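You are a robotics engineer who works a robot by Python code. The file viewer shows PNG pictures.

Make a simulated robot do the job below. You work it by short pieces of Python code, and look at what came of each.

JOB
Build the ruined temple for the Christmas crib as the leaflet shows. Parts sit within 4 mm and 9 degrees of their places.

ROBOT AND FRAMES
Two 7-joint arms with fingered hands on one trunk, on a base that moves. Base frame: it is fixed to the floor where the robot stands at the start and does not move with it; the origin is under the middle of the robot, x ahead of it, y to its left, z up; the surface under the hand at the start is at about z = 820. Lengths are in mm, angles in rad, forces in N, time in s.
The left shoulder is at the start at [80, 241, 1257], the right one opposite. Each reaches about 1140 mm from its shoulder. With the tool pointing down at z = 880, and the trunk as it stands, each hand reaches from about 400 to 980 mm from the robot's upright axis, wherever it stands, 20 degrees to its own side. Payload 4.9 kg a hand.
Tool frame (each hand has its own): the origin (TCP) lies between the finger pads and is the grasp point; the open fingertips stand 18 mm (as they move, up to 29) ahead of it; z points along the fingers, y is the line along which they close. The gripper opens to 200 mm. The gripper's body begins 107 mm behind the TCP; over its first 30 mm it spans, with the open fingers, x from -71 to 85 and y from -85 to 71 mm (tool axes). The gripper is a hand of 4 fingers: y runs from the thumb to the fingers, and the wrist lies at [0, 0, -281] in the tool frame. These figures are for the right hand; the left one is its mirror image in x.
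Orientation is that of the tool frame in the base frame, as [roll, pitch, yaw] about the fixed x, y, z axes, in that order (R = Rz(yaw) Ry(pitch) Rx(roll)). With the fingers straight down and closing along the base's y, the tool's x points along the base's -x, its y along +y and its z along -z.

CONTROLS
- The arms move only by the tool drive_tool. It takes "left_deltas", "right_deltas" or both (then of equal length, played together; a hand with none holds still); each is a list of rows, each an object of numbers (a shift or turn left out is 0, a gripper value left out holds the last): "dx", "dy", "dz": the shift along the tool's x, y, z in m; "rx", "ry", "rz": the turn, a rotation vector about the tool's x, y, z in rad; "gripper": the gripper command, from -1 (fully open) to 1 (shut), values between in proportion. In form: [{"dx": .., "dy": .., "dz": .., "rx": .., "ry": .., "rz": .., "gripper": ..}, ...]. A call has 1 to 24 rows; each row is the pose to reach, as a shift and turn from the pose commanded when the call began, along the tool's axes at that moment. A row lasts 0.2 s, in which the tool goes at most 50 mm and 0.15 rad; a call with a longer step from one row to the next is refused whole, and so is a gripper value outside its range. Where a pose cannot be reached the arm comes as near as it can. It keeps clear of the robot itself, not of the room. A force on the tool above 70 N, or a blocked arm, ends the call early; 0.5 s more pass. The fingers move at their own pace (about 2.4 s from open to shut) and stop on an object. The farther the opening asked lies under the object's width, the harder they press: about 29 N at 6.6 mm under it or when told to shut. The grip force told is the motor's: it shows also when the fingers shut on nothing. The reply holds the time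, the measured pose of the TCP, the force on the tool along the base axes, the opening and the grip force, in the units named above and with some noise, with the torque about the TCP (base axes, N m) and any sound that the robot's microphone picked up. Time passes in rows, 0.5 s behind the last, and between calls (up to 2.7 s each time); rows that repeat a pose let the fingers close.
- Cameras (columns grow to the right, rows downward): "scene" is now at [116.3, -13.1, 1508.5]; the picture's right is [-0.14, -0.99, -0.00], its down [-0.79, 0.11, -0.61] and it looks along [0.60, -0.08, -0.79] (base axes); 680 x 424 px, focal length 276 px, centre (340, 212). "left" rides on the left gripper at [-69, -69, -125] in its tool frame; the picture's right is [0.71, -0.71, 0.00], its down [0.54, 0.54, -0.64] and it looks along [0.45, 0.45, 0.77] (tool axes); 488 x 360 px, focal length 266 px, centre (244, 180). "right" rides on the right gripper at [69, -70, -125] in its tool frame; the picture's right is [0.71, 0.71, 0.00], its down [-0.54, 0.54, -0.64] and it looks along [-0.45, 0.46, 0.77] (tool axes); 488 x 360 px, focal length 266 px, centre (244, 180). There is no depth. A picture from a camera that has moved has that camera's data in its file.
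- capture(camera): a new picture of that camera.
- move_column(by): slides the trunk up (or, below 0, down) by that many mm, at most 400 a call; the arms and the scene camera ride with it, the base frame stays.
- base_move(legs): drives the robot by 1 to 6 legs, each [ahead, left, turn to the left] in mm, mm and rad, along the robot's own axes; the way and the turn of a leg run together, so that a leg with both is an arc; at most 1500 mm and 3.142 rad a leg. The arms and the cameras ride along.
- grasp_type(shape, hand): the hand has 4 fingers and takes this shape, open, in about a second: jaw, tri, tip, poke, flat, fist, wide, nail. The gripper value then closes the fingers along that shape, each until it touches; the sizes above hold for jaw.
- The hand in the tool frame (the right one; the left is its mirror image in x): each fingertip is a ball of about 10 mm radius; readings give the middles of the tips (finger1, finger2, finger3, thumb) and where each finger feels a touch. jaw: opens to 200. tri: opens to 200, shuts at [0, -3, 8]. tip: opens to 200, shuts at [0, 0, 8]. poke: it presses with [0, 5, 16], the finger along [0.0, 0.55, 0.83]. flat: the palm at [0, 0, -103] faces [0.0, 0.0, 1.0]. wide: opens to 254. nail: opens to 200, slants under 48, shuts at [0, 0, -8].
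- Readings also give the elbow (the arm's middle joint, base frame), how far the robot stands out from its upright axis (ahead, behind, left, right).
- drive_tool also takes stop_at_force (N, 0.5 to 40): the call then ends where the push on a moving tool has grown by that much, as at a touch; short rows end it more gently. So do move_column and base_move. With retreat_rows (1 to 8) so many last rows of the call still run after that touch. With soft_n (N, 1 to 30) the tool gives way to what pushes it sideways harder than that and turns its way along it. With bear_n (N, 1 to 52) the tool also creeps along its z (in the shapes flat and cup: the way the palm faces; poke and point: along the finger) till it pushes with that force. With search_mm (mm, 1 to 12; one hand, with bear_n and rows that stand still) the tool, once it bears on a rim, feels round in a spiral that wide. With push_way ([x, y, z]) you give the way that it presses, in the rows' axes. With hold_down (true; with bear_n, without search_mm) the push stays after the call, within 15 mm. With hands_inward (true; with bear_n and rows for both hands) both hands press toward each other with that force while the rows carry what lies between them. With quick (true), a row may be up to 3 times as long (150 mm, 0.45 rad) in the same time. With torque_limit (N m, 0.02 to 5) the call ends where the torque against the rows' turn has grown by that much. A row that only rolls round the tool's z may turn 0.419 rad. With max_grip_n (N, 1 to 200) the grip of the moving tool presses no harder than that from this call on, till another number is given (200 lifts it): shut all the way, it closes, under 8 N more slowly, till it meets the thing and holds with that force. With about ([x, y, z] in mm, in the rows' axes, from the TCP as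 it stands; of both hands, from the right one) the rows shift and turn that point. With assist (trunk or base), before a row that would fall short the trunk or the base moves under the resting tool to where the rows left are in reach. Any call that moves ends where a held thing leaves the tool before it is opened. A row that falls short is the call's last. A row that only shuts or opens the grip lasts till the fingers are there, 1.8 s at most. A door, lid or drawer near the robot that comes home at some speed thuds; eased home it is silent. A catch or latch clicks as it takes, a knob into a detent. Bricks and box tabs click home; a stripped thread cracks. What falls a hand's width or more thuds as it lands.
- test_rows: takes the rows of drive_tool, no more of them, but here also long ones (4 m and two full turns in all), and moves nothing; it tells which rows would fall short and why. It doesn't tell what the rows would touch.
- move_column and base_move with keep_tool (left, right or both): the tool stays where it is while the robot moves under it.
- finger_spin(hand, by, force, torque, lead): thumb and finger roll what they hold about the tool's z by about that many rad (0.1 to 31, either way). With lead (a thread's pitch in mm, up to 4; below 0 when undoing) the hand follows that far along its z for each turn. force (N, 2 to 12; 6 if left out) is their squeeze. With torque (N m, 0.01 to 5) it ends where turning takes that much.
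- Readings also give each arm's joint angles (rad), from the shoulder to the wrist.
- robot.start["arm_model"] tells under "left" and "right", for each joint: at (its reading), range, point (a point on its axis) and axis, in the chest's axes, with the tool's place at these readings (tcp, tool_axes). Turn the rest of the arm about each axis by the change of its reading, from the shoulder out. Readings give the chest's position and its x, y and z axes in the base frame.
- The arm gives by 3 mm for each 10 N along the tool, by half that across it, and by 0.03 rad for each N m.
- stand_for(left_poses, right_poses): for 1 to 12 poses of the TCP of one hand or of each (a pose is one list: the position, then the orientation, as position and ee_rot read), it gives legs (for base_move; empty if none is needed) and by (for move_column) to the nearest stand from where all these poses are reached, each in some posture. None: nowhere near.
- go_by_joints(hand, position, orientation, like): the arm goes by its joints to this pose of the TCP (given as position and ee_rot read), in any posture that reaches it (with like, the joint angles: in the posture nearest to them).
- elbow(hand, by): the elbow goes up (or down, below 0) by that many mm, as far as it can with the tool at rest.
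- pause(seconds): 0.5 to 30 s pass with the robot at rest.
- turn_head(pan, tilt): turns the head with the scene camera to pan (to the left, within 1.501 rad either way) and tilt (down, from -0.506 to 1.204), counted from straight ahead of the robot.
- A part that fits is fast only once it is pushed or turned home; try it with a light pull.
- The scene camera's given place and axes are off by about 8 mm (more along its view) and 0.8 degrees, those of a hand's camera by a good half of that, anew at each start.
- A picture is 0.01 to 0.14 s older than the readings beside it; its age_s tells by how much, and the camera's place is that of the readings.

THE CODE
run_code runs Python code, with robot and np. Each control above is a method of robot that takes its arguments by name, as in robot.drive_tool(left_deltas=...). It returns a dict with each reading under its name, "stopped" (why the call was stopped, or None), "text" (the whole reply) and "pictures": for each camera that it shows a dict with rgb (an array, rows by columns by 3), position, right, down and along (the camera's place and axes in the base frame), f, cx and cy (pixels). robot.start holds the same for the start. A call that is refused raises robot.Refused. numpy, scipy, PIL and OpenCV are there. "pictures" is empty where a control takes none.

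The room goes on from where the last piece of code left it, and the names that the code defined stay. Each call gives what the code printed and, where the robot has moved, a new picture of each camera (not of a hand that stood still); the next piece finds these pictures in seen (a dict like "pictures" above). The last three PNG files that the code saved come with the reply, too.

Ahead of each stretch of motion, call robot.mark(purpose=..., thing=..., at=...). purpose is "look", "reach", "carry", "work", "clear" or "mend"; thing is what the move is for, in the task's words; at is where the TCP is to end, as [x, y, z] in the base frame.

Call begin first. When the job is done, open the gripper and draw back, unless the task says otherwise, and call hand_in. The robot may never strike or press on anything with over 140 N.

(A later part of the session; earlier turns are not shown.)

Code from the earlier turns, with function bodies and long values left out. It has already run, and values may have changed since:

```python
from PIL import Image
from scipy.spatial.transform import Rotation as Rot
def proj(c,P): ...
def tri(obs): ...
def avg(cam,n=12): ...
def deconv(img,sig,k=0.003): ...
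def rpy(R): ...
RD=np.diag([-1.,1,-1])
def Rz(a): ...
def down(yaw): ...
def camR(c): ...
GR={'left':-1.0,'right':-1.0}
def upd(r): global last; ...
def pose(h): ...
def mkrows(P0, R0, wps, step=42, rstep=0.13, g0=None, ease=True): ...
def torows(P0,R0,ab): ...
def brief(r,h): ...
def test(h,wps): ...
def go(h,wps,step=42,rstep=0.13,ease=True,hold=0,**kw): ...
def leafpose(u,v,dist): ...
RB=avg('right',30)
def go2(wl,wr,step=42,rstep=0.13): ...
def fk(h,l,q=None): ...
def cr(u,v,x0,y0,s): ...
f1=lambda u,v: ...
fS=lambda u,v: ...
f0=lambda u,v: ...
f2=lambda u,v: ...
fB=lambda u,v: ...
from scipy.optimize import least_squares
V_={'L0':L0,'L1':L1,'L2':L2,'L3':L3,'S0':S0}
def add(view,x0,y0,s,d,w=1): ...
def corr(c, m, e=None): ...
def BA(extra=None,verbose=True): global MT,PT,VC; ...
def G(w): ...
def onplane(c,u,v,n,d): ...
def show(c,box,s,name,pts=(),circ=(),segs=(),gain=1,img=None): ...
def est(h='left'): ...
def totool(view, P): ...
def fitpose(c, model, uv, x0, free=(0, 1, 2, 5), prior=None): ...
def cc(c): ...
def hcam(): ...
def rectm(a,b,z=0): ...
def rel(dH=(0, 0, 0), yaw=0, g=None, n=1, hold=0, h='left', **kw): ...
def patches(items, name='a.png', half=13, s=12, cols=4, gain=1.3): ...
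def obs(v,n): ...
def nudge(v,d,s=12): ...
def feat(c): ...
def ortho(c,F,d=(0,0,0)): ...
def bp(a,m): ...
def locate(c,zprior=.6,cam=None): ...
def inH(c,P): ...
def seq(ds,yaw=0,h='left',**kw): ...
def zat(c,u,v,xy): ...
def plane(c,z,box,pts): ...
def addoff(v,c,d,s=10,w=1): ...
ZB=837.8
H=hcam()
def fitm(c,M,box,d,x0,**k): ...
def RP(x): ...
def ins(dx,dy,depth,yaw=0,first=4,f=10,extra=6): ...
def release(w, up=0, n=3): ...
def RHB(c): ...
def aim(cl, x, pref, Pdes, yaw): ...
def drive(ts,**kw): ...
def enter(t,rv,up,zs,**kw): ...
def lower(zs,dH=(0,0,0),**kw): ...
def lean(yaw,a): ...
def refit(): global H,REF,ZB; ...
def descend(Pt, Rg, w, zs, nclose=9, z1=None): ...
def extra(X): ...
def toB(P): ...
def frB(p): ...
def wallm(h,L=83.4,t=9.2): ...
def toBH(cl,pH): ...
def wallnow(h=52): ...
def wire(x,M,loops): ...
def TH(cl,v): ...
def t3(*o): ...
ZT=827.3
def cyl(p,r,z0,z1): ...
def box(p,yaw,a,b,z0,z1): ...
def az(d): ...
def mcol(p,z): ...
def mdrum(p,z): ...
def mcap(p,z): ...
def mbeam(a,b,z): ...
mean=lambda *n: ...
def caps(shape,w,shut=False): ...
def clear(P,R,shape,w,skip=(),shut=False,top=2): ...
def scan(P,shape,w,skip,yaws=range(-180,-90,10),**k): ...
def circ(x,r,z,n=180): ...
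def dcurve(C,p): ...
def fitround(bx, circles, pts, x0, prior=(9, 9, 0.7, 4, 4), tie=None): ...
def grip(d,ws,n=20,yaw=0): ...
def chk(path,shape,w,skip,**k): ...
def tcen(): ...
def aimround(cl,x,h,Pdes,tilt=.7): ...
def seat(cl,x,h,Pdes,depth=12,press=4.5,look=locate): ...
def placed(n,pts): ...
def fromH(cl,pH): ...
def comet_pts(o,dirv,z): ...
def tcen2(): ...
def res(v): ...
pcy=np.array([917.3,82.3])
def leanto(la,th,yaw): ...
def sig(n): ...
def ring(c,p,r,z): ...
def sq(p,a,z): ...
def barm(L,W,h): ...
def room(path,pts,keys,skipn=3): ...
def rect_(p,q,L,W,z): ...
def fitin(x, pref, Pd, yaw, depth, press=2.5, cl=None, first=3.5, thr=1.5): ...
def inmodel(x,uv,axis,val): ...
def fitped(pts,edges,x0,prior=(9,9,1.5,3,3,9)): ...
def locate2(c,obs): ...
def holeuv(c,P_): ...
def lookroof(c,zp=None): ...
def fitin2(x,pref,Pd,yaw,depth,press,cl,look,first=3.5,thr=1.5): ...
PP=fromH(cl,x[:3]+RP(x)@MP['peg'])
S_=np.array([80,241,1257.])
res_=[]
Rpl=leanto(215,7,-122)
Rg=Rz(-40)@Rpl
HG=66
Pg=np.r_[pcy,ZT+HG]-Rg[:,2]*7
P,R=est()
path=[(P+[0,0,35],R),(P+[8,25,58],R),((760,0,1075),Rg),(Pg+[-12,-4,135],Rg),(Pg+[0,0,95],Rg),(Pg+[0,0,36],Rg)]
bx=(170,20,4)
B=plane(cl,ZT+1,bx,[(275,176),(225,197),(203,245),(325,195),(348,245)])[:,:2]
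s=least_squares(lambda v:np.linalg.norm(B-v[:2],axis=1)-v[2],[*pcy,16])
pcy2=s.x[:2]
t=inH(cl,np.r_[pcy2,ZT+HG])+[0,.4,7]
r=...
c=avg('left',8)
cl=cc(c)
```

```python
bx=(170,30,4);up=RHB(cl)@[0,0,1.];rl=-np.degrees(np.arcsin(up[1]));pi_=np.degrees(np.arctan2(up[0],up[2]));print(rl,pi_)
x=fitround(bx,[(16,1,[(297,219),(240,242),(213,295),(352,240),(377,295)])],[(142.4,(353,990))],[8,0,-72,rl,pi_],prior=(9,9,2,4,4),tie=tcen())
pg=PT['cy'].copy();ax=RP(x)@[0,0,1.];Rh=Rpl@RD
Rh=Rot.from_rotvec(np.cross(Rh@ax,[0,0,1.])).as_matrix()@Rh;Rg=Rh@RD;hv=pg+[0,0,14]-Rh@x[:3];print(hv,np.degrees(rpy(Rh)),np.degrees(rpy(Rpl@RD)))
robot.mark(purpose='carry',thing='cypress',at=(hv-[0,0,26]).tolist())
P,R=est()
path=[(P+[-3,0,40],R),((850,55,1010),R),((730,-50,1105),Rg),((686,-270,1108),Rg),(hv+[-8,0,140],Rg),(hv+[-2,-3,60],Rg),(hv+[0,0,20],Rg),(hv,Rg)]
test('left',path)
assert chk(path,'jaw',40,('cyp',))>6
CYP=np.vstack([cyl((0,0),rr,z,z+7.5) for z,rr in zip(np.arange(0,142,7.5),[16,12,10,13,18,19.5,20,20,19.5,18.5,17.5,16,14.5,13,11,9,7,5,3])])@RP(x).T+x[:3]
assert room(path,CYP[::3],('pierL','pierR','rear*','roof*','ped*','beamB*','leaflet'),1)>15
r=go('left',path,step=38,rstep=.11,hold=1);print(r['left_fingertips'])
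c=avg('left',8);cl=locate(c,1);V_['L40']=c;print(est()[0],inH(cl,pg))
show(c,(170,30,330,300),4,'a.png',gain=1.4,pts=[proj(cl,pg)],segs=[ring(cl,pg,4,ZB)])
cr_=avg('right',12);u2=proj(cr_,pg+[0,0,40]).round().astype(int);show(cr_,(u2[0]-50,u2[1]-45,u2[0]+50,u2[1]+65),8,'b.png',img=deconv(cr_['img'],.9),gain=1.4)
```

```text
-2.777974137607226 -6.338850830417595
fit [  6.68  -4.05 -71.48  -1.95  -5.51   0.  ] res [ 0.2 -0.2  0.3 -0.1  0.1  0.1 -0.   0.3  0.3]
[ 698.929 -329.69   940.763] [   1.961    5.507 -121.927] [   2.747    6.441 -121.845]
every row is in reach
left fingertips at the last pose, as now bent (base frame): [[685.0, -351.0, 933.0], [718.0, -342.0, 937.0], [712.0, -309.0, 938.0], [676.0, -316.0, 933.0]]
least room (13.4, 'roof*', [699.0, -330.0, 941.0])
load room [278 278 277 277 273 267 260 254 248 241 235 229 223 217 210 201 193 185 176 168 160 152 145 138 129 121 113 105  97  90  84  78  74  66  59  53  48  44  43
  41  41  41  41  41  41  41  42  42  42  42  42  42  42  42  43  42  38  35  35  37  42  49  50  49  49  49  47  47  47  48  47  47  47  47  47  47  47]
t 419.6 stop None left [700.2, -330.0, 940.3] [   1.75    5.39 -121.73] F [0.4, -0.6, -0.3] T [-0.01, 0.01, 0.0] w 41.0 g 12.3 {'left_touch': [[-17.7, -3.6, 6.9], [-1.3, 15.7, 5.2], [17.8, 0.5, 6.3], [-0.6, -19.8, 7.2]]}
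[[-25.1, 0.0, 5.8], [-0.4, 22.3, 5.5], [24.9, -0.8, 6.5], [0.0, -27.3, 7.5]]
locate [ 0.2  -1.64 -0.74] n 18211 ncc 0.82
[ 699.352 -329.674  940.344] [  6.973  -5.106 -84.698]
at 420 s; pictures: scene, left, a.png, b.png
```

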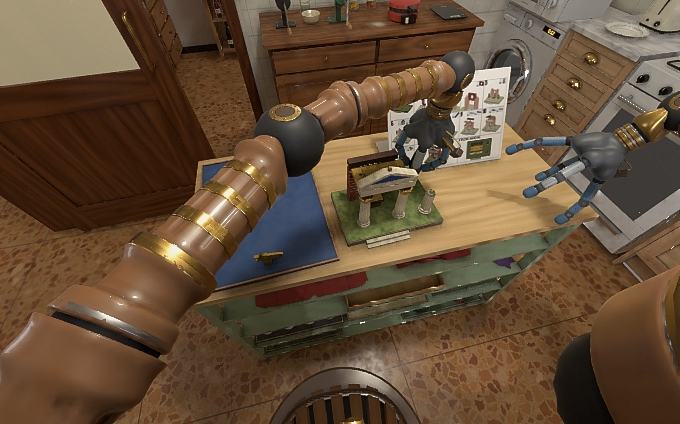

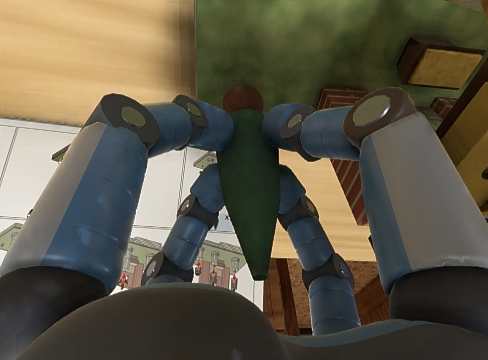

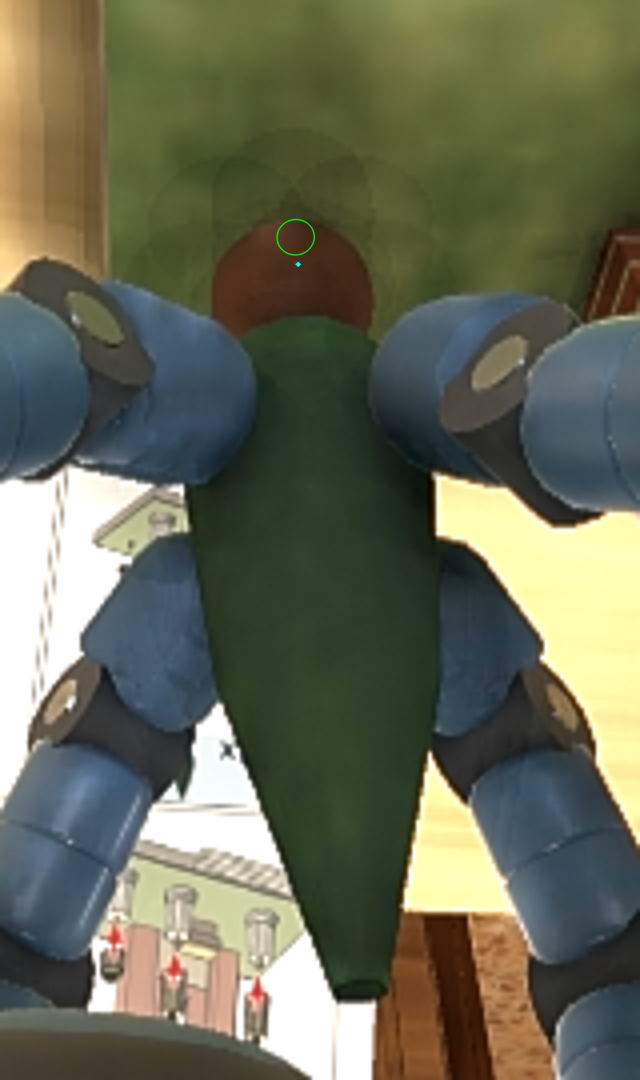

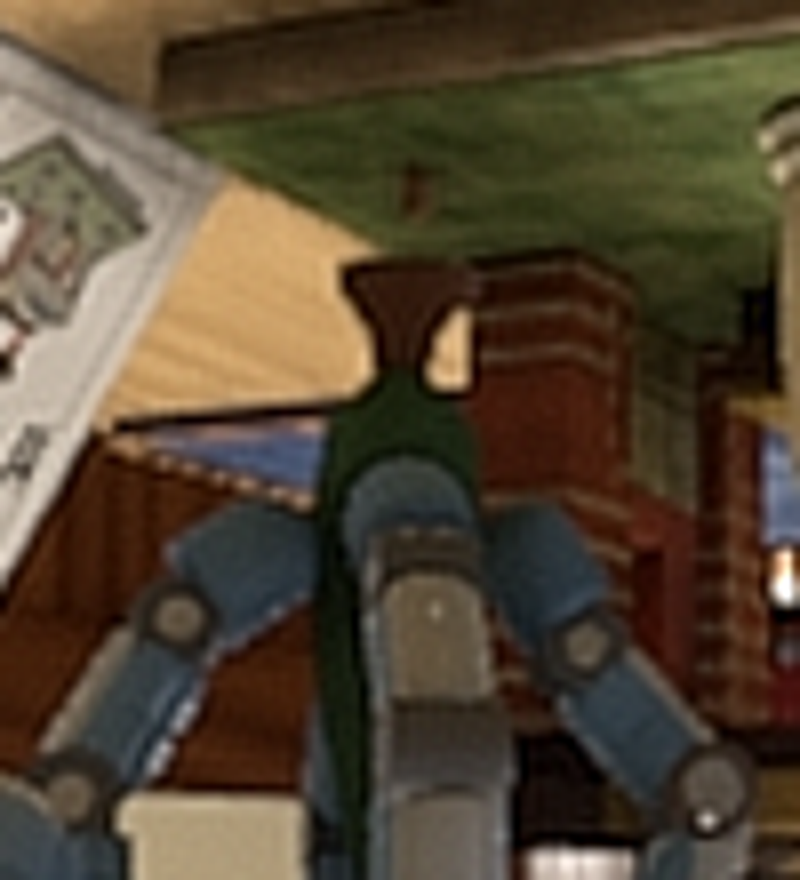

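```python
x=fitround(bx,[(16,1,[(294,220),(238,244),(211,297),(350,241),(375,297)])],[(142.4,(361,987))],x,prior=(9,9,1.5,4,4),tie=tcen())
up=RHB(cl)@[0,0,1.];yw=az(RHB(cl).T@RP(x)@[1,0,0.])
robot.mark(purpose='work',thing='cypress onto its peg',at=(hv-[0,0,26]).tolist())
ok=fitin2(x,(0,0,0),pg+[-.5,0,0],yw,12,2.5,cl,lambda c:locate(c,1),thr=1.6)
c=avg('left',6);cl=locate(c,1);print(fromH(cl,x[:3])-pg)
show(c,(170,30,330,300),3,'a.png',gain=1.4,pts=[proj(cl,pg)],segs=[ring(cl,pg,16,ZB+1)])
cr_=avg('right',12);show(cr_,(u2[0]-50,u2[1]-45,u2[0]+50,u2[1]+65),8,'b.png',img=deconv(cr_['img'],.9),gain=1.4)
```

```text
fit [  6.71  -3.53 -71.71  -1.47  -5.71   0.  ] res [ 0.2 -0.3  0.4 -0.1  0.1  0.   0.   0.2  0.2]
shift [  0.76  -1.52 -12.95] turn [-0.38  0.18 -0.04]
t 421.1 stop None left [699.1, -329.2, 931.2] [   1.81    5.39 -121.73] F [-0.4, 1.0, 0.3] T [-0.02, 0.0, 0.01] w 41.0 g 11.7 {'left_touch': [[-17.4, -3.6, 6.6], [-1.2, 16.0, 5.3], [18.9, -0.6, 6.0], [-0.6, -19.9, 7.8]]}
locate [ 0.88 -1.41 -1.66] n 18235 ncc 0.83
shift [ 0.26  0.   -4.54] turn [-0.36  0.35  0.02]
t 422.4 stop None left [697.1, -329.1, 923.1] [   1.81    5.39 -121.73] F [0.1, 0.3, -0.8] T [-0.03, 0.03, -0.02] w 40.0 g 12.1 {'left_mean force': [0.04, 0.19, 0.17], 'left_touch': [[-17.3, -2.2, 6.8], [-0.7, 15.6, 4.7], [17.3, 0.0, 5.7], [-1.4, -20.1, 8.1]], 'right_mean force': [-0.14, -0.18, -0.35]}
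locate [ 1.93 -0.05 -1.67] n 18018 ncc 0.85
shift [-1.02  1.37  4.04] turn [-0.34  0.32 -0.  ]
t 423.8 stop None left [696.7, -329.6, 913.8] [   1.58    5.39 -121.9 ] F [0.0, 0.7, 5.9] T [0.04, 0.08, -0.01] w 40.0 g 11.8 {'left_mean force': [-0.56, 0.04, 5.87], 'left_touch': [[-17.9, -3.2, 6.8], [-0.3, 15.2, 5.4], [18.0, 0.3, 6.0], [-1.0, -20.9, 7.7]], 'right_mean force': [0.22, -0.26, -0.07]}
[ 697.045 -329.424  914.785]
locate [ 0.35 -0.94 -1.42] n 17720 ncc 0.85
[ -1.076  -0.508 -12.506]
at 424 s; pictures: scene, left, a.png, b.png
```

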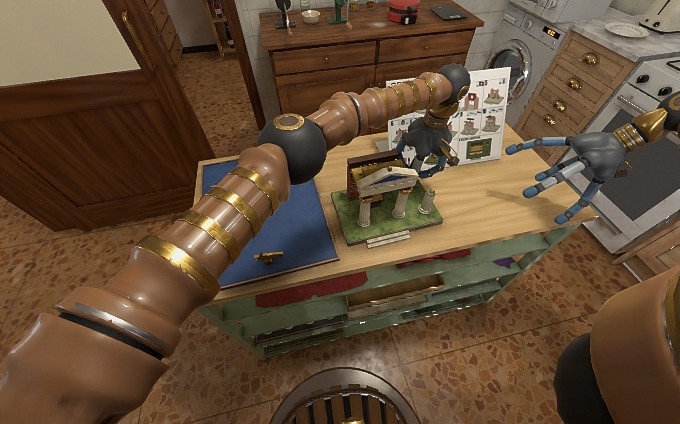

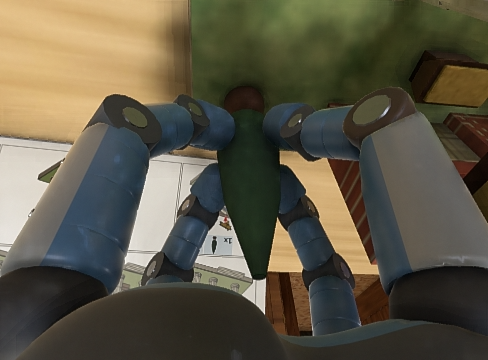

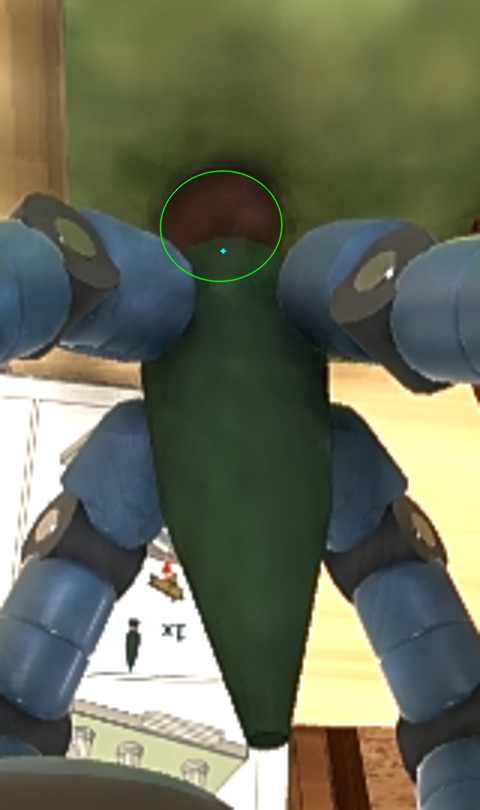

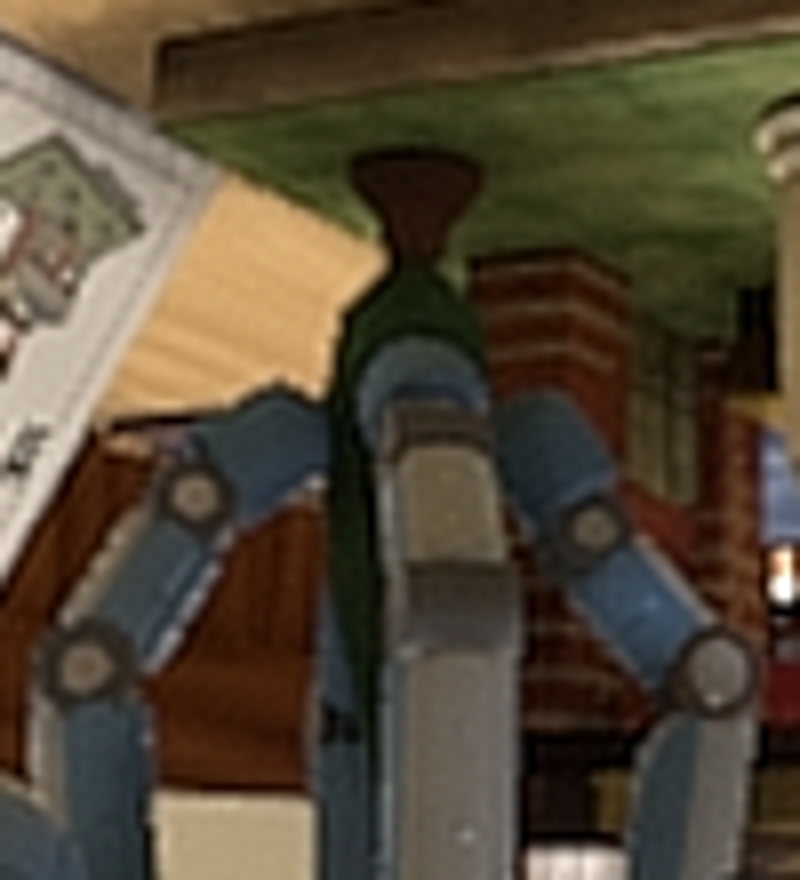

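```python
placed('cyp',np.vstack([cyl(PT['cy'],rr,z,z+7.5) for z,rr in zip(np.arange(ZB,ZB+142,7.5),[16,12,10,13,18,19.5,20,20,19.5,18.5,17.5,16,14.5,13,11,9,7,5,3])]))
pK=np.array([500,126,ZT+25.]);it=[]
for k,v in V_.items():
    if not k.startswith('L'): continue
    cv=VC.get(k) or cc(v);d=pK-cv['position']
    if d@cv['along']<20: continue
    u_=proj(cv,pK)
    if -5<u_[0]<493 and -5<u_[1]<365: it.append((np.linalg.norm(d),'%s %.0f'%(k,np.linalg.norm(d)),v.get('img',v['rgb']),u_[0],u_[1]))
it.sort(key=lambda e:e[0]);print([e[1] for e in it])
patches([e[1:] for e in it[:9]],'a.png',half=55,s=4,cols=3,gain=1.3)
im=deconv(RB['img'],.9);T_=[Image.fromarray(np.clip(im*1.5,0,255).astype(np.uint8)).crop(b).rotate(180).resize((700,700),Image.BICUBIC) for b in((175,55,235,115),(285,55,365,115))]
o=Image.new('RGB',(1400,700));o.paste(T_[0],(0,0));o.paste(T_[1],(700,0));o.save('b.png')
cs_=avg('scene',20);show(cs_,(245,238,295,275),22,'c.png',gain=1.4)
```

```text
['L17 168', 'L12 168', 'L13 195', 'L29 212', 'L15 219', 'L16 232', 'L1 355', 'L0 435']
at 424 s; pictures: a.png, b.png, c.png
```

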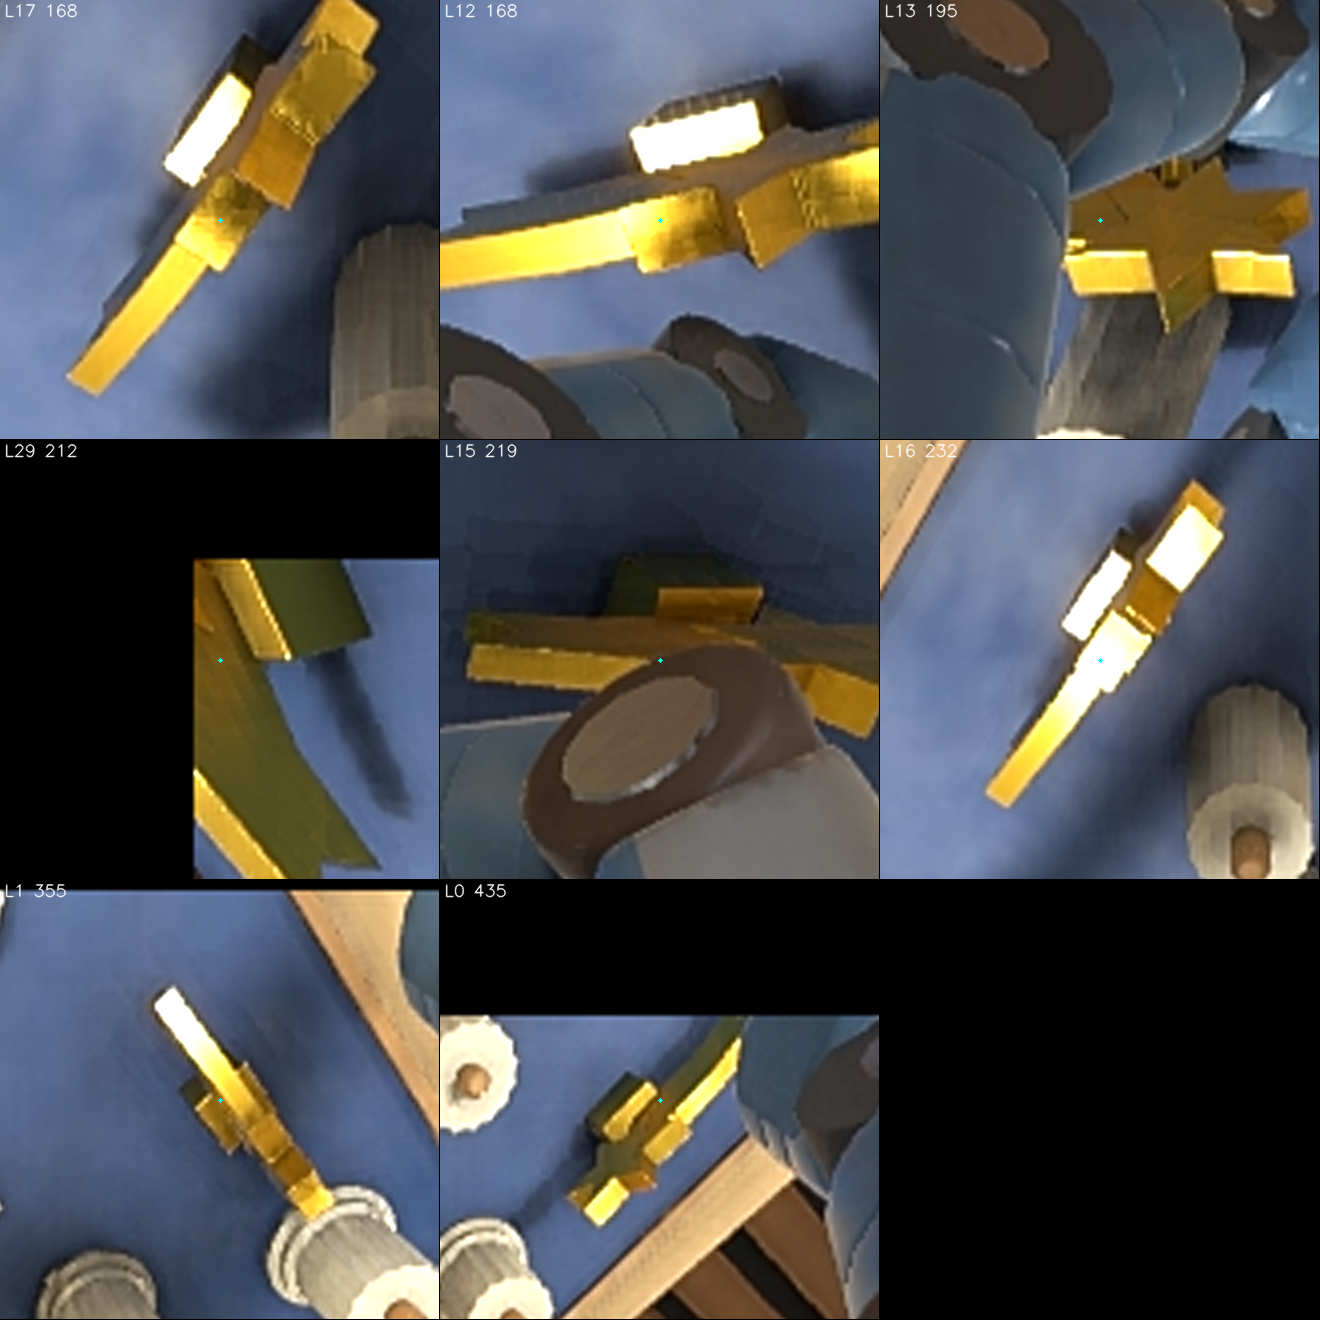

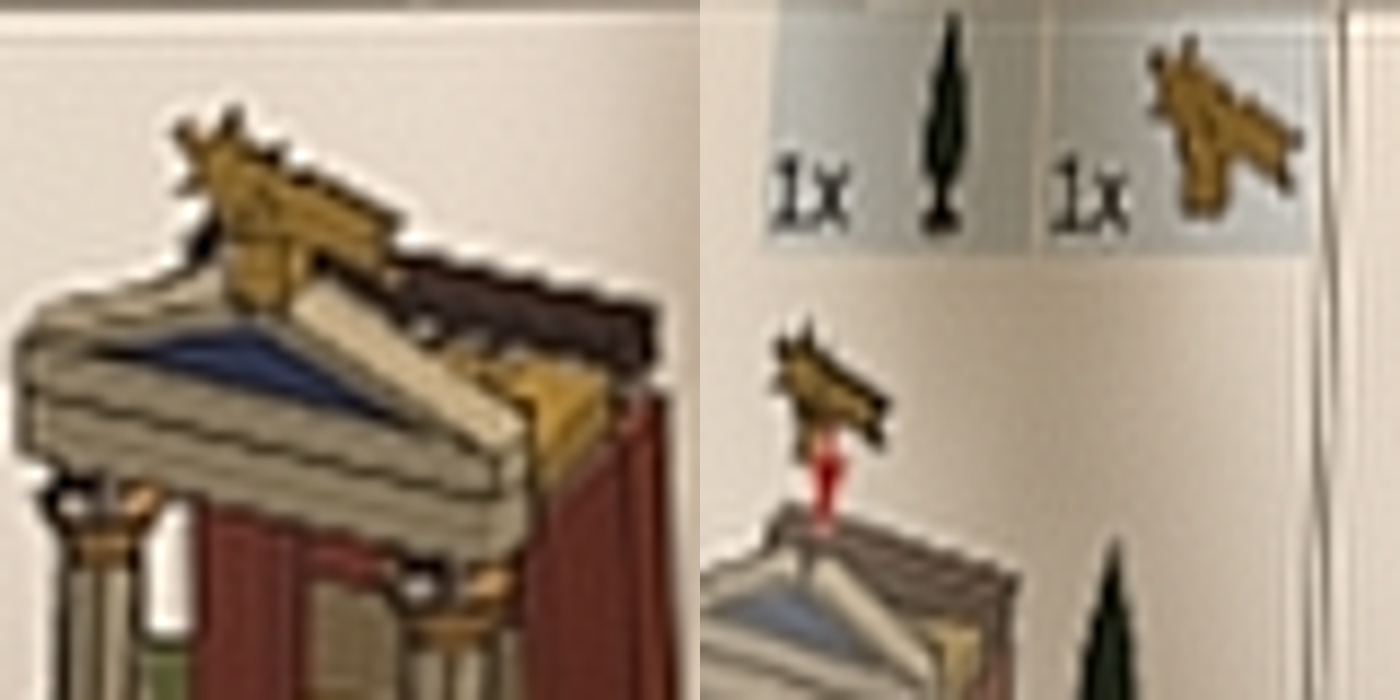

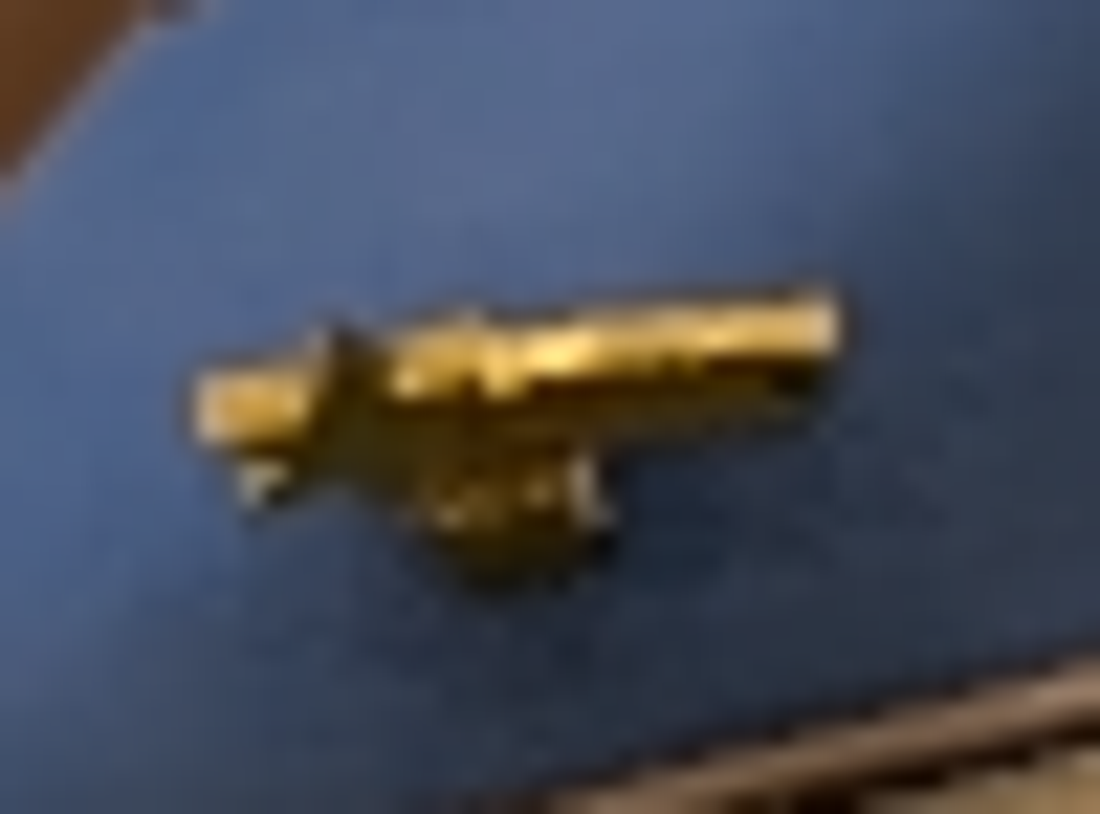

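```python
CV={k:(VC.get(k) or cc(V_[k])) for k in('L17','L12','L16','L13','L15')}
def pv(k,a,b): u_=proj(CV[k],pK);return (CV[k],u_[0]+a/4-55,u_[1]+b/4-55)
ob={'bTL':[('L17',229,70),('L12',316,100),('L16',236,109)],'bTR':[('L17',163,167),('L12',189,132),('L16',183,185)],'bBL':[('L17',247,35),('L12',338,77)],
'jL':[('L17',251,90),('L12',323,137)],'jR':[('L17',192,188),('L12',206,173)],'tF':[('L17',67,377),('L16',106,353),('L15',28,206)],'tB':[('L17',97,395),('L16',127,368),('L15',28,238)],
'sF':[('L17',236,170),('L12',298,202),('L16',245,170),('L13',277,285)],'sB':[('L17',290,209),('L12',319,268),('L16',285,196),('L13',287,332)],'rF':[('L17',176,243),('L12',182,207),('L13',186,256)],'rB':[('L17',221,271),('L12',202,274),('L13',197,295)],
'lF':[('L17',331,32),('L16',314,63),('L13',409,255)],'lB':[('L17',377,67),('L16',343,96),('L13',414,296)]}
K={}
for k,v in ob.items():
    K[k],e_=tri([pv(*q) for q in v])
aK=az(K['lF']+K['lB']-K['tF']-K['tB']);RK=Rz(aK);oK=np.r_[((K['sF']+K['sB'])/2)[:2],ZT];oK=oK+RK[:,0]*(((K['bTL']+K['bTR'])/2-oK)@RK[:,0]);print(aK,oK)
for k,v in ob.items(): print(k,((K[k]-oK)@RK).round(1),np.round(tri([pv(*q) for q in v])[1],1).tolist())
```

```text
96.38081043479657 [497.999 132.014 827.3  ]
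bTL [ 9.   8.1 12.4] [[1.2, 0.4], [0.4, 0.3], [-1.2, -0.4]]
bTR [-9.   8.2 14.9] [[0.9, 0.4], [0.7, 0.2], [-1.1, -0.2]]
bBL [ 8.8  8.1 -6.6] [[0.0, 0.0], [0.0, -0.0]]
jL [ 9.2  4.5 15.1] [[0.3, 0.7], [0.1, -0.9]]
jR [-8.3  3.6 17.2] [[0.2, 0.3], [0.0, -0.4]]
tF [-42.3   3.   30.4] [[0.9, 0.8], [-0.7, -0.9], [-0.2, 0.2]]
tB [-41.6  -2.2  31.6] [[0.5, 0.8], [-0.6, -1.0], [-0.3, 0.4]]
sF [11.5  3.8 49.2] [[1.0, 1.6], [-0.8, 0.2], [-1.0, -0.8], [1.3, -0.2]]
sB [12.3 -3.8 51.1] [[0.6, 1.4], [0.4, 1.0], [-1.8, -0.2], [1.7, -0.4]]
rF [-4.1  4.6 43.4] [[-0.4, -0.2], [-0.6, 0.6], [0.8, -0.1]]
rB [-4.3 -2.9 43.5] [[-0.2, 1.1], [0.2, -0.5], [0.6, -0.2]]
lF [30.1  3.8 41.3] [[0.8, 0.7], [-1.3, 0.4], [1.3, -0.0]]
lB [30.2 -3.  42.9] [[0.4, 1.9], [-0.8, -0.5], [1.0, -0.2]]
at 424 s; pictures: none, as the robot has not moved
```

```python
Rg=down(aK-180);Pg=oK+[0,0,21]
print(clear(Pg,Rg,'tip',32,('comet',)),clear(np.r_[PP[:2],1038+21],Rg,'tip',32,(),shut=True,top=3))
robot.mark(purpose='clear',thing='cypress',at=[690,-329,1090])
r=seq([(0,0,1.5,G(52)),(0,0,2.5,G(52)),(0,0,3,G(52))])
robot.mark(purpose='reach',thing='comet',at=Pg.tolist())
P,R=est()
path=[(P+[0,0,30],R),(P+[-2,-2,100],R),(P+[-12,10,172],R),((620,-120,1098),down(-108)),((520,70,1040),Rg),(Pg+[0,-5,110],Rg),(Pg+[0,0,72],Rg)]
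assert chk(path,'jaw',52,('cyp*',))>4 and chk(path,'jaw',52,())>0
r=go('left',path,step=42)
r=upd(robot.grasp_type(shape='tip',hand='left'));GR['left']=-1
c=avg('left',10);cl=cc(c);V_['L41']=c;print(est()[0],r['left_fingertips'])
show(c,(180,40,310,170),8,'a.png',gain=1.3,pts=[proj(cl,oK)])
cr_=avg('right',16);show(cr_,(150,130,350,290),6,'b.png',img=deconv(cr_['img'],.9),gain=1.4)
```

```text
[(1.8, 'rimF'), (31.8, 'rimR')] [(8.4, 'ped*'), (39.7, 'roof*'), (44.1, 'arch*')]
t 424.9 stop None left [696.9, -329.7, 913.9] [   1.52    5.39 -121.84] F [0.0, 0.3, -0.7] T [-0.02, 0.05, -0.02] w 51.2 g 0.1 {}
least room (10.3, 'pierR', [697.0, -330.0, 920.0])
least room (5.9, 'cyp*', [697.0, -330.0, 920.0])
t 429.2 stop None left [498.3, 131.8, 924.0] [  0.09  -0.06 -83.69] F [-0.1, -0.9, 0.7] T [0.01, -0.01, -0.04] w 51.7 g 0.1 {}
[496.902 132.284 923.371] [[-141.0, -0.2, -10.0], [0.5, 109.4, 8.5], [143.2, 0.3, -10.0], [0.6, -109.4, 9.3]]
at 430 s; pictures: scene, left, a.png, b.png
```

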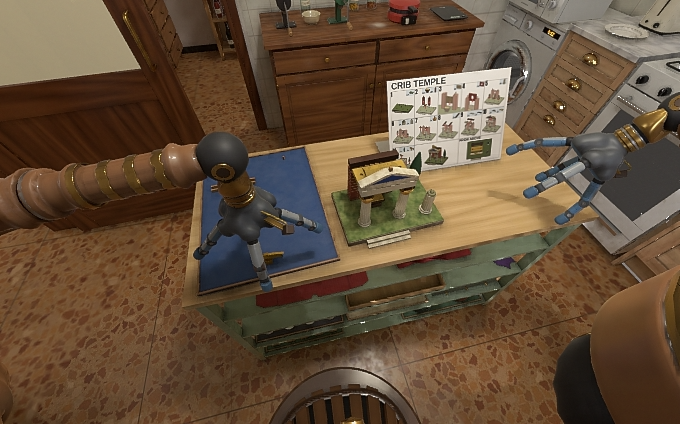

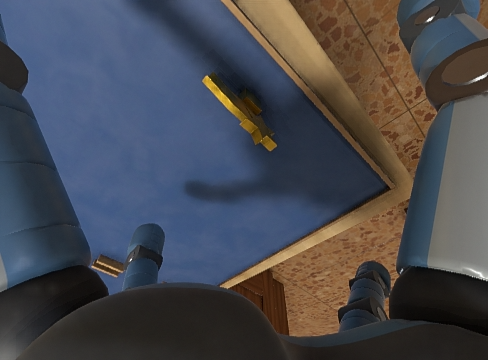

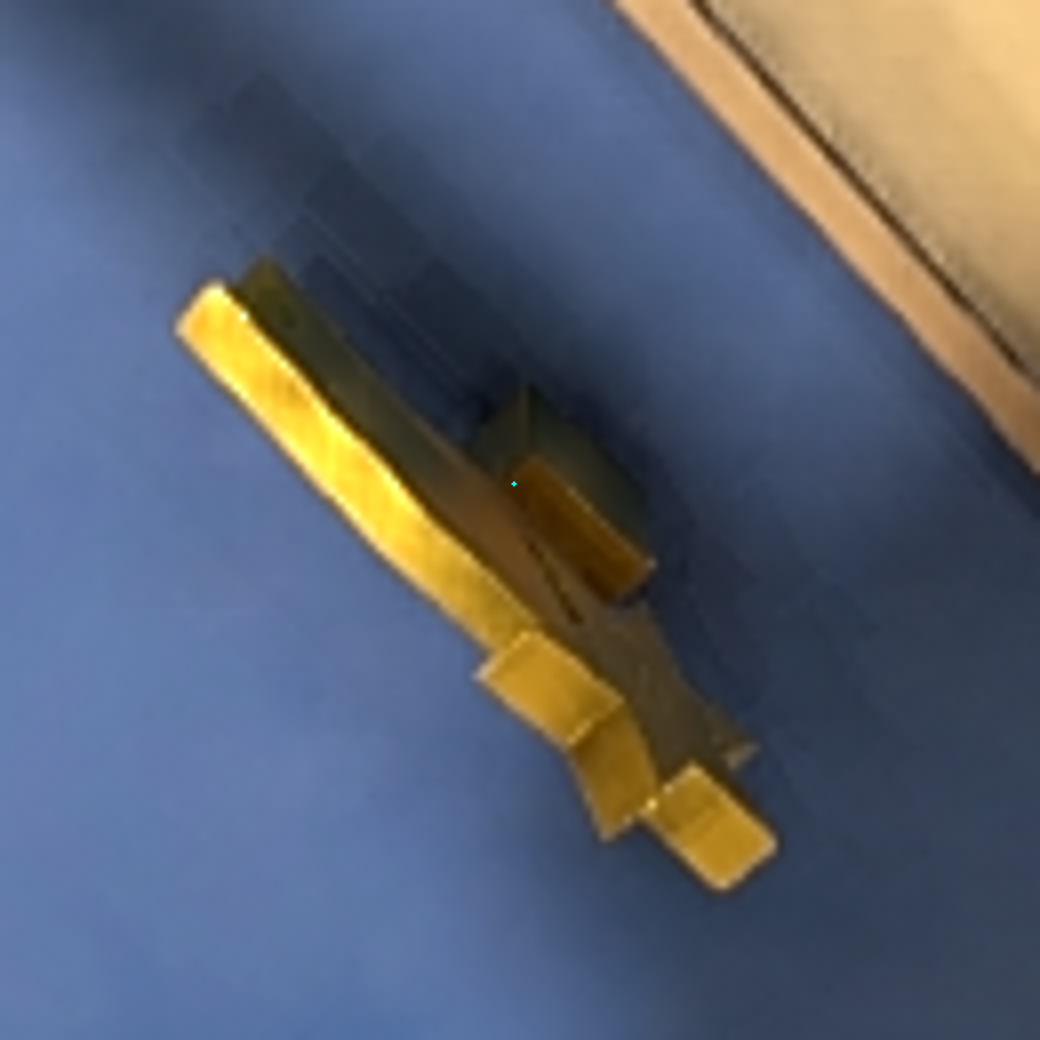

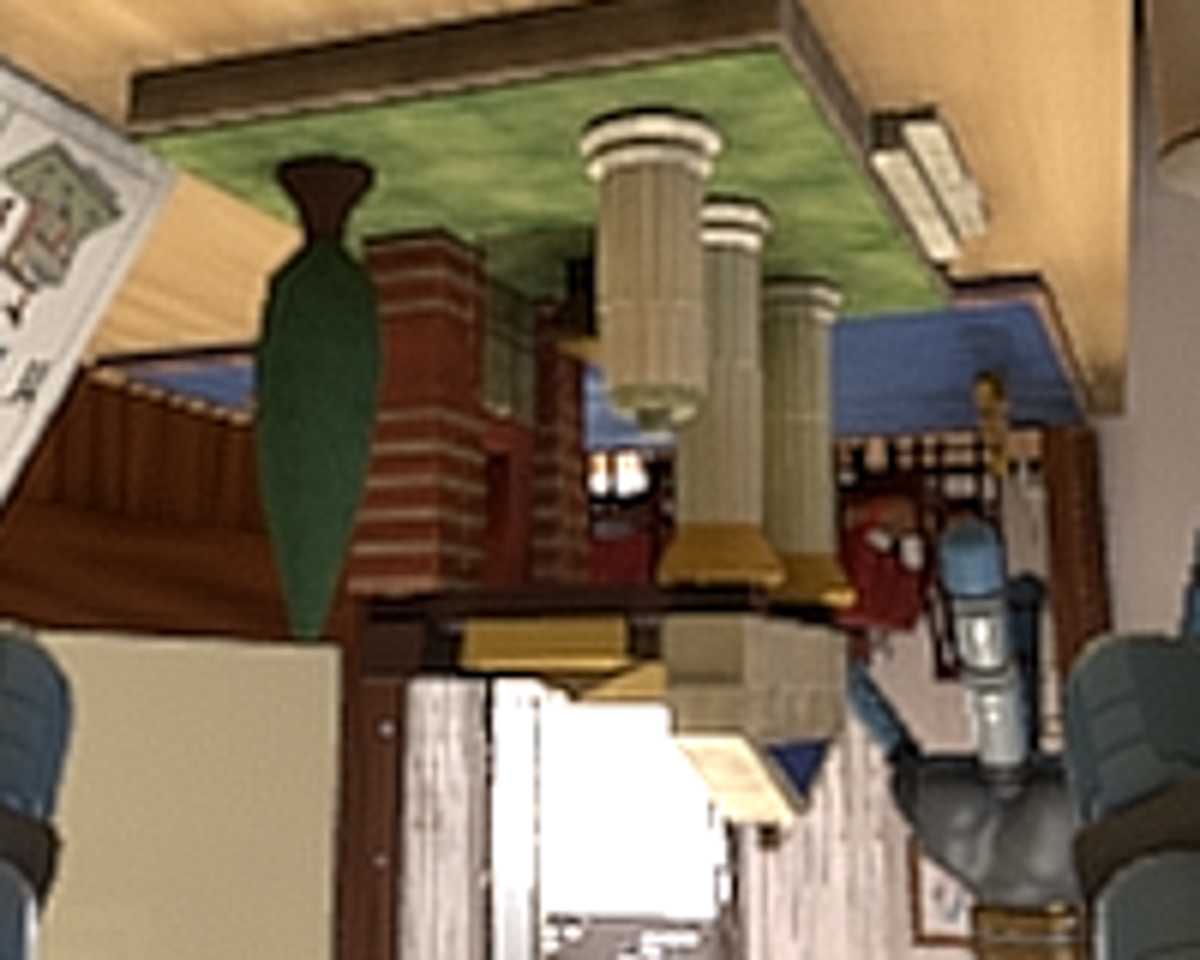

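```python
bx=(180,40,8)
b0=plane(cl,ZT,bx,[(527,385)])[0];zt=zat(cl,*cr(530,455,*bx),b0);print(b0,zt)
b1=plane(cl,zt[0],bx,[(530,455),(655,567),(613,604)]);print(b1,np.linalg.norm(b1[0]-b1[1]),az(b1[1]-b1[0]),plane(cl,ZT,bx,[(648,497)]))
new={'bTR':(530,455),'bTL':(655,567),'jL':(613,604),'tF':(218,283),'tB':(175,328),'rF':(530,632),'rB':(477,676),'sF':(655,797),'sB':(604,840),'lF':(778,845),'lB':(722,891)}
for k,uv in new.items(): K[k],e_=tri([pv(*q) for q in ob[k]]+[(cl,)+cr(*uv,*bx)]*2)
aK=az(K['lF']+K['lB']-K['tF']-K['tB']);RK=Rz(aK);oK=np.r_[(sum(K[k] for k in('tF','tB','rF','rB','sF','sB','lF','lB'))/8)[:2],ZT];oK=oK+RK[:,0]*(((K['bTL']+K['bTR'])/2-oK)@RK[:,0]);print(aK,oK)
for k in new: print(k,((K[k]-oK)@RK).round(1),(proj(cl,K[k])-cr(*new[k],*bx)).round(1))
print('b0',((b0-oK)@RK).round(1))
```

```text
[490.036 124.323 827.3  ] (np.float64(846.1), np.float64(0.3))
[[489.84  124.501 846.1  ]
 [487.215 141.964 846.1  ]
 [493.108 142.541 846.1  ]] 17.65887722569237 98.54788169810874 [[487.42  142.466 827.3  ]]
97.01587650144259 [496.499 133.895 827.3  ]
bTR [-9.   7.8 20. ] [-0.4  0.2]
bTL [ 9.   7.7 18.8] [-0.6  0.3]
jL [ 8.5  3.3 20.3] [ 0.5 -0.4]
tF [-43.7   2.6  30.9] [-1.1  0. ]
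tB [-43.6  -2.8  31.6] [-0.4  0.2]
rF [-4.9  3.9 45.9] [-0.  -0.5]
rB [-5.2 -3.2 45.7] [-0.3 -0.1]
sF [11.5  3.5 54.4] [-0.2 -1.2]
sB [11.6 -3.9 54.5] [-0.8 -0.3]
lF [29.2  3.4 44.7] [-0.9 -0.1]
lB [28.9 -3.6 45.4] [-0.5 -0.1]
b0 [-8.7  7.6  0. ]
at 430 s; pictures: none, as the robot has not moved
```

```python
aK=97.3;RK=Rz(aK);oK=b0+RK@[8.85,-8.7,0];Rg=down(aK-180);Pg=oK+[0,0,21.3];print(oK)
r=descend(Pg,Rg,34,[38,25,12,3,0,0],nclose=10)
c=avg('left',10);cl=cc(c);V_['L42']=c;print(inH(cl,oK))
show(c,(170,70,310,220),7,'a.png',gain=1.4)
```

```text
[497.541 134.206 827.3  ]
t 434.3 stop None left [500.7, 135.3, 847.2] [ -0.09   0.23 -82.88] F [-0.1, 0.3, 0.2] T [-0.03, 0.01, 0.03] w 33.8 g 0.0 {}
[[-142.8, -0.8, -10.5], [1.1, 26.0, 7.7], [145.2, -0.3, -12.7], [0.1, -27.0, 7.7]] [500.43  135.494 847.534]
[  1.462  -2.693 -20.649]
at 434 s; pictures: scene, left, a.png
```

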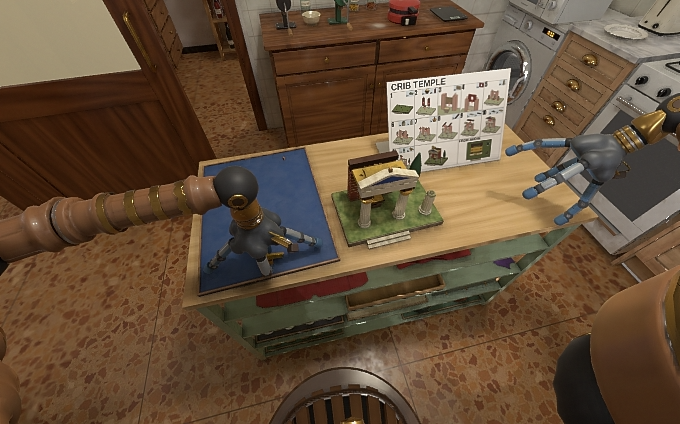

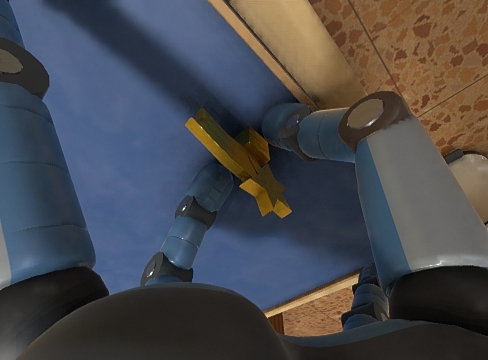

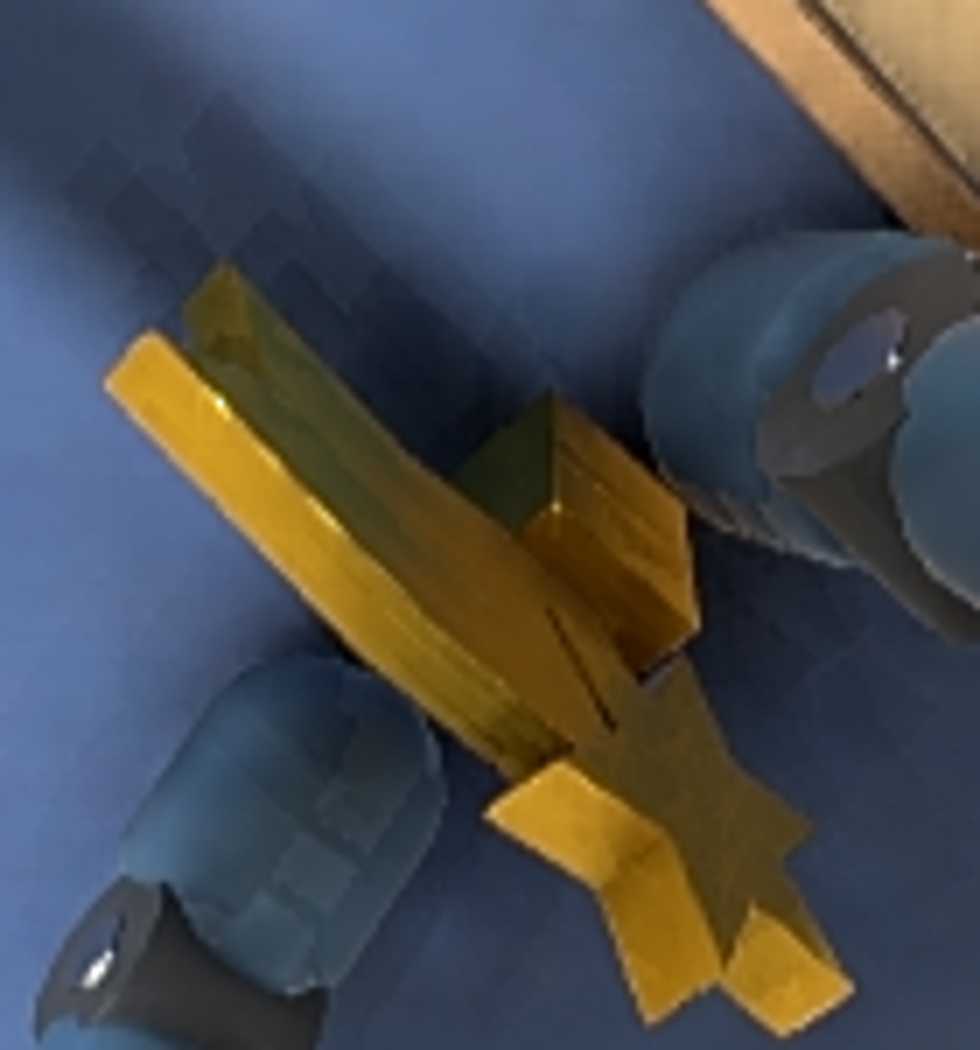

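```python
bx=(170,70,7);zb=inH(cl,oK)[2]
q=plane(H,zb,bx,[(553,393),(686,503)]);qt=plane(H,zb+18.9,bx,[(556,507),(700,627)]);print(q,qt)
fr=(q[0]+qt[0])/2;fl=(q[1]+qt[1])/2;print(np.linalg.norm((fr-fl)[:2]),az(fl-fr))
yk=180.;xk=np.r_[((fr+fl)/2)[:2]+[0,8.85],zb,0,0,yk]
pk={'tF':((155,329),2.75),'tB':((103,384),-2.75),'uF':((226,261),2.75),'rF':((560,757),3.7),'rB':((483,815),-3.7),'sF':((722,978),3.7),'sB':((647,1026),-3.7),'lF':((855,989),3.7),'lB':((783,1040),-3.7),'wF':((815,828),3.7),'bR':((553,393),8.85),'bL':((686,503),8.85),'bTR':((556,507),8.85),'bTL':((700,627),8.85)}
MK={k:inmodel(xk,cr(*uv,*bx),1,v) for k,(uv,v) in pk.items()};print(xk,{k:v.round(1) for k,v in MK.items()})
d=(xk[0],xk[1]+.5,.5)
r=seq([(d[0]*.7,d[1]*.7,.3,G(33)),d+(G(29),),d+(G(25),),d+(G(22),),d+(1,),d+(1,)],max_grip_n=15);print(r['left_fingertips'],est()[0])
c=avg('left',8);show(c,(170,70,310,230),7,'a.png',gain=1.4)
```

```text
[[  9.62  -11.731 -20.649]
 [ -7.28  -12.51  -20.649]] [[  9.442 -11.566  -1.749]
 [ -7.808 -11.928  -1.749]]
17.08445657482889 -178.0866655066382
[  0.994  -3.084 -20.649   0.      0.    180.   ] {'tF': array([-43.2,   2.8,  28.6]), 'tB': array([-43.4,  -2.8,  29.6]), 'uF': array([-39.5,   2.8,  11.4]), 'rF': array([-3.6,  3.7, 42.8]), 'rB': array([-4.3, -3.7, 43.9]), 'sF': array([13.2,  3.7, 54. ]), 'sB': array([13.1, -3.7, 53.9]), 'lF': array([31.1,  3.7, 42.9]), 'lB': array([30.6, -3.7, 44.1]), 'wF': array([29.5,  3.7, 24.1]), 'bR': array([-8.8,  8.9,  0.6]), 'bL': array([ 9.1,  8.8, -1.6]), 'bTR': array([-8.8,  8.9, 19.8]), 'bTL': array([ 8.8,  8.9, 18.9])}
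t 436.6 stop None left [498.5, 134.1, 848.5] [  0.03   0.23 -82.88] F [0.4, -0.2, 0.8] T [-0.02, 0.01, -0.01] w 25.9 g 14.6 {'left_mean force': [0.27, -0.23, -0.09], 'left_touch': [None, [-1.2, 6.6, 4.1], None, [0.4, -9.3, 3.9]], 'right_mean force': [0.07, -0.08, -0.04]}
[[-125.7, 0.4, 1.9], [-0.2, 14.0, 2.7], [117.2, 0.3, 4.9], [0.2, -15.9, 5.7]] [498.216 134.161 848.459]
at 437 s; pictures: scene, left, a.png
```

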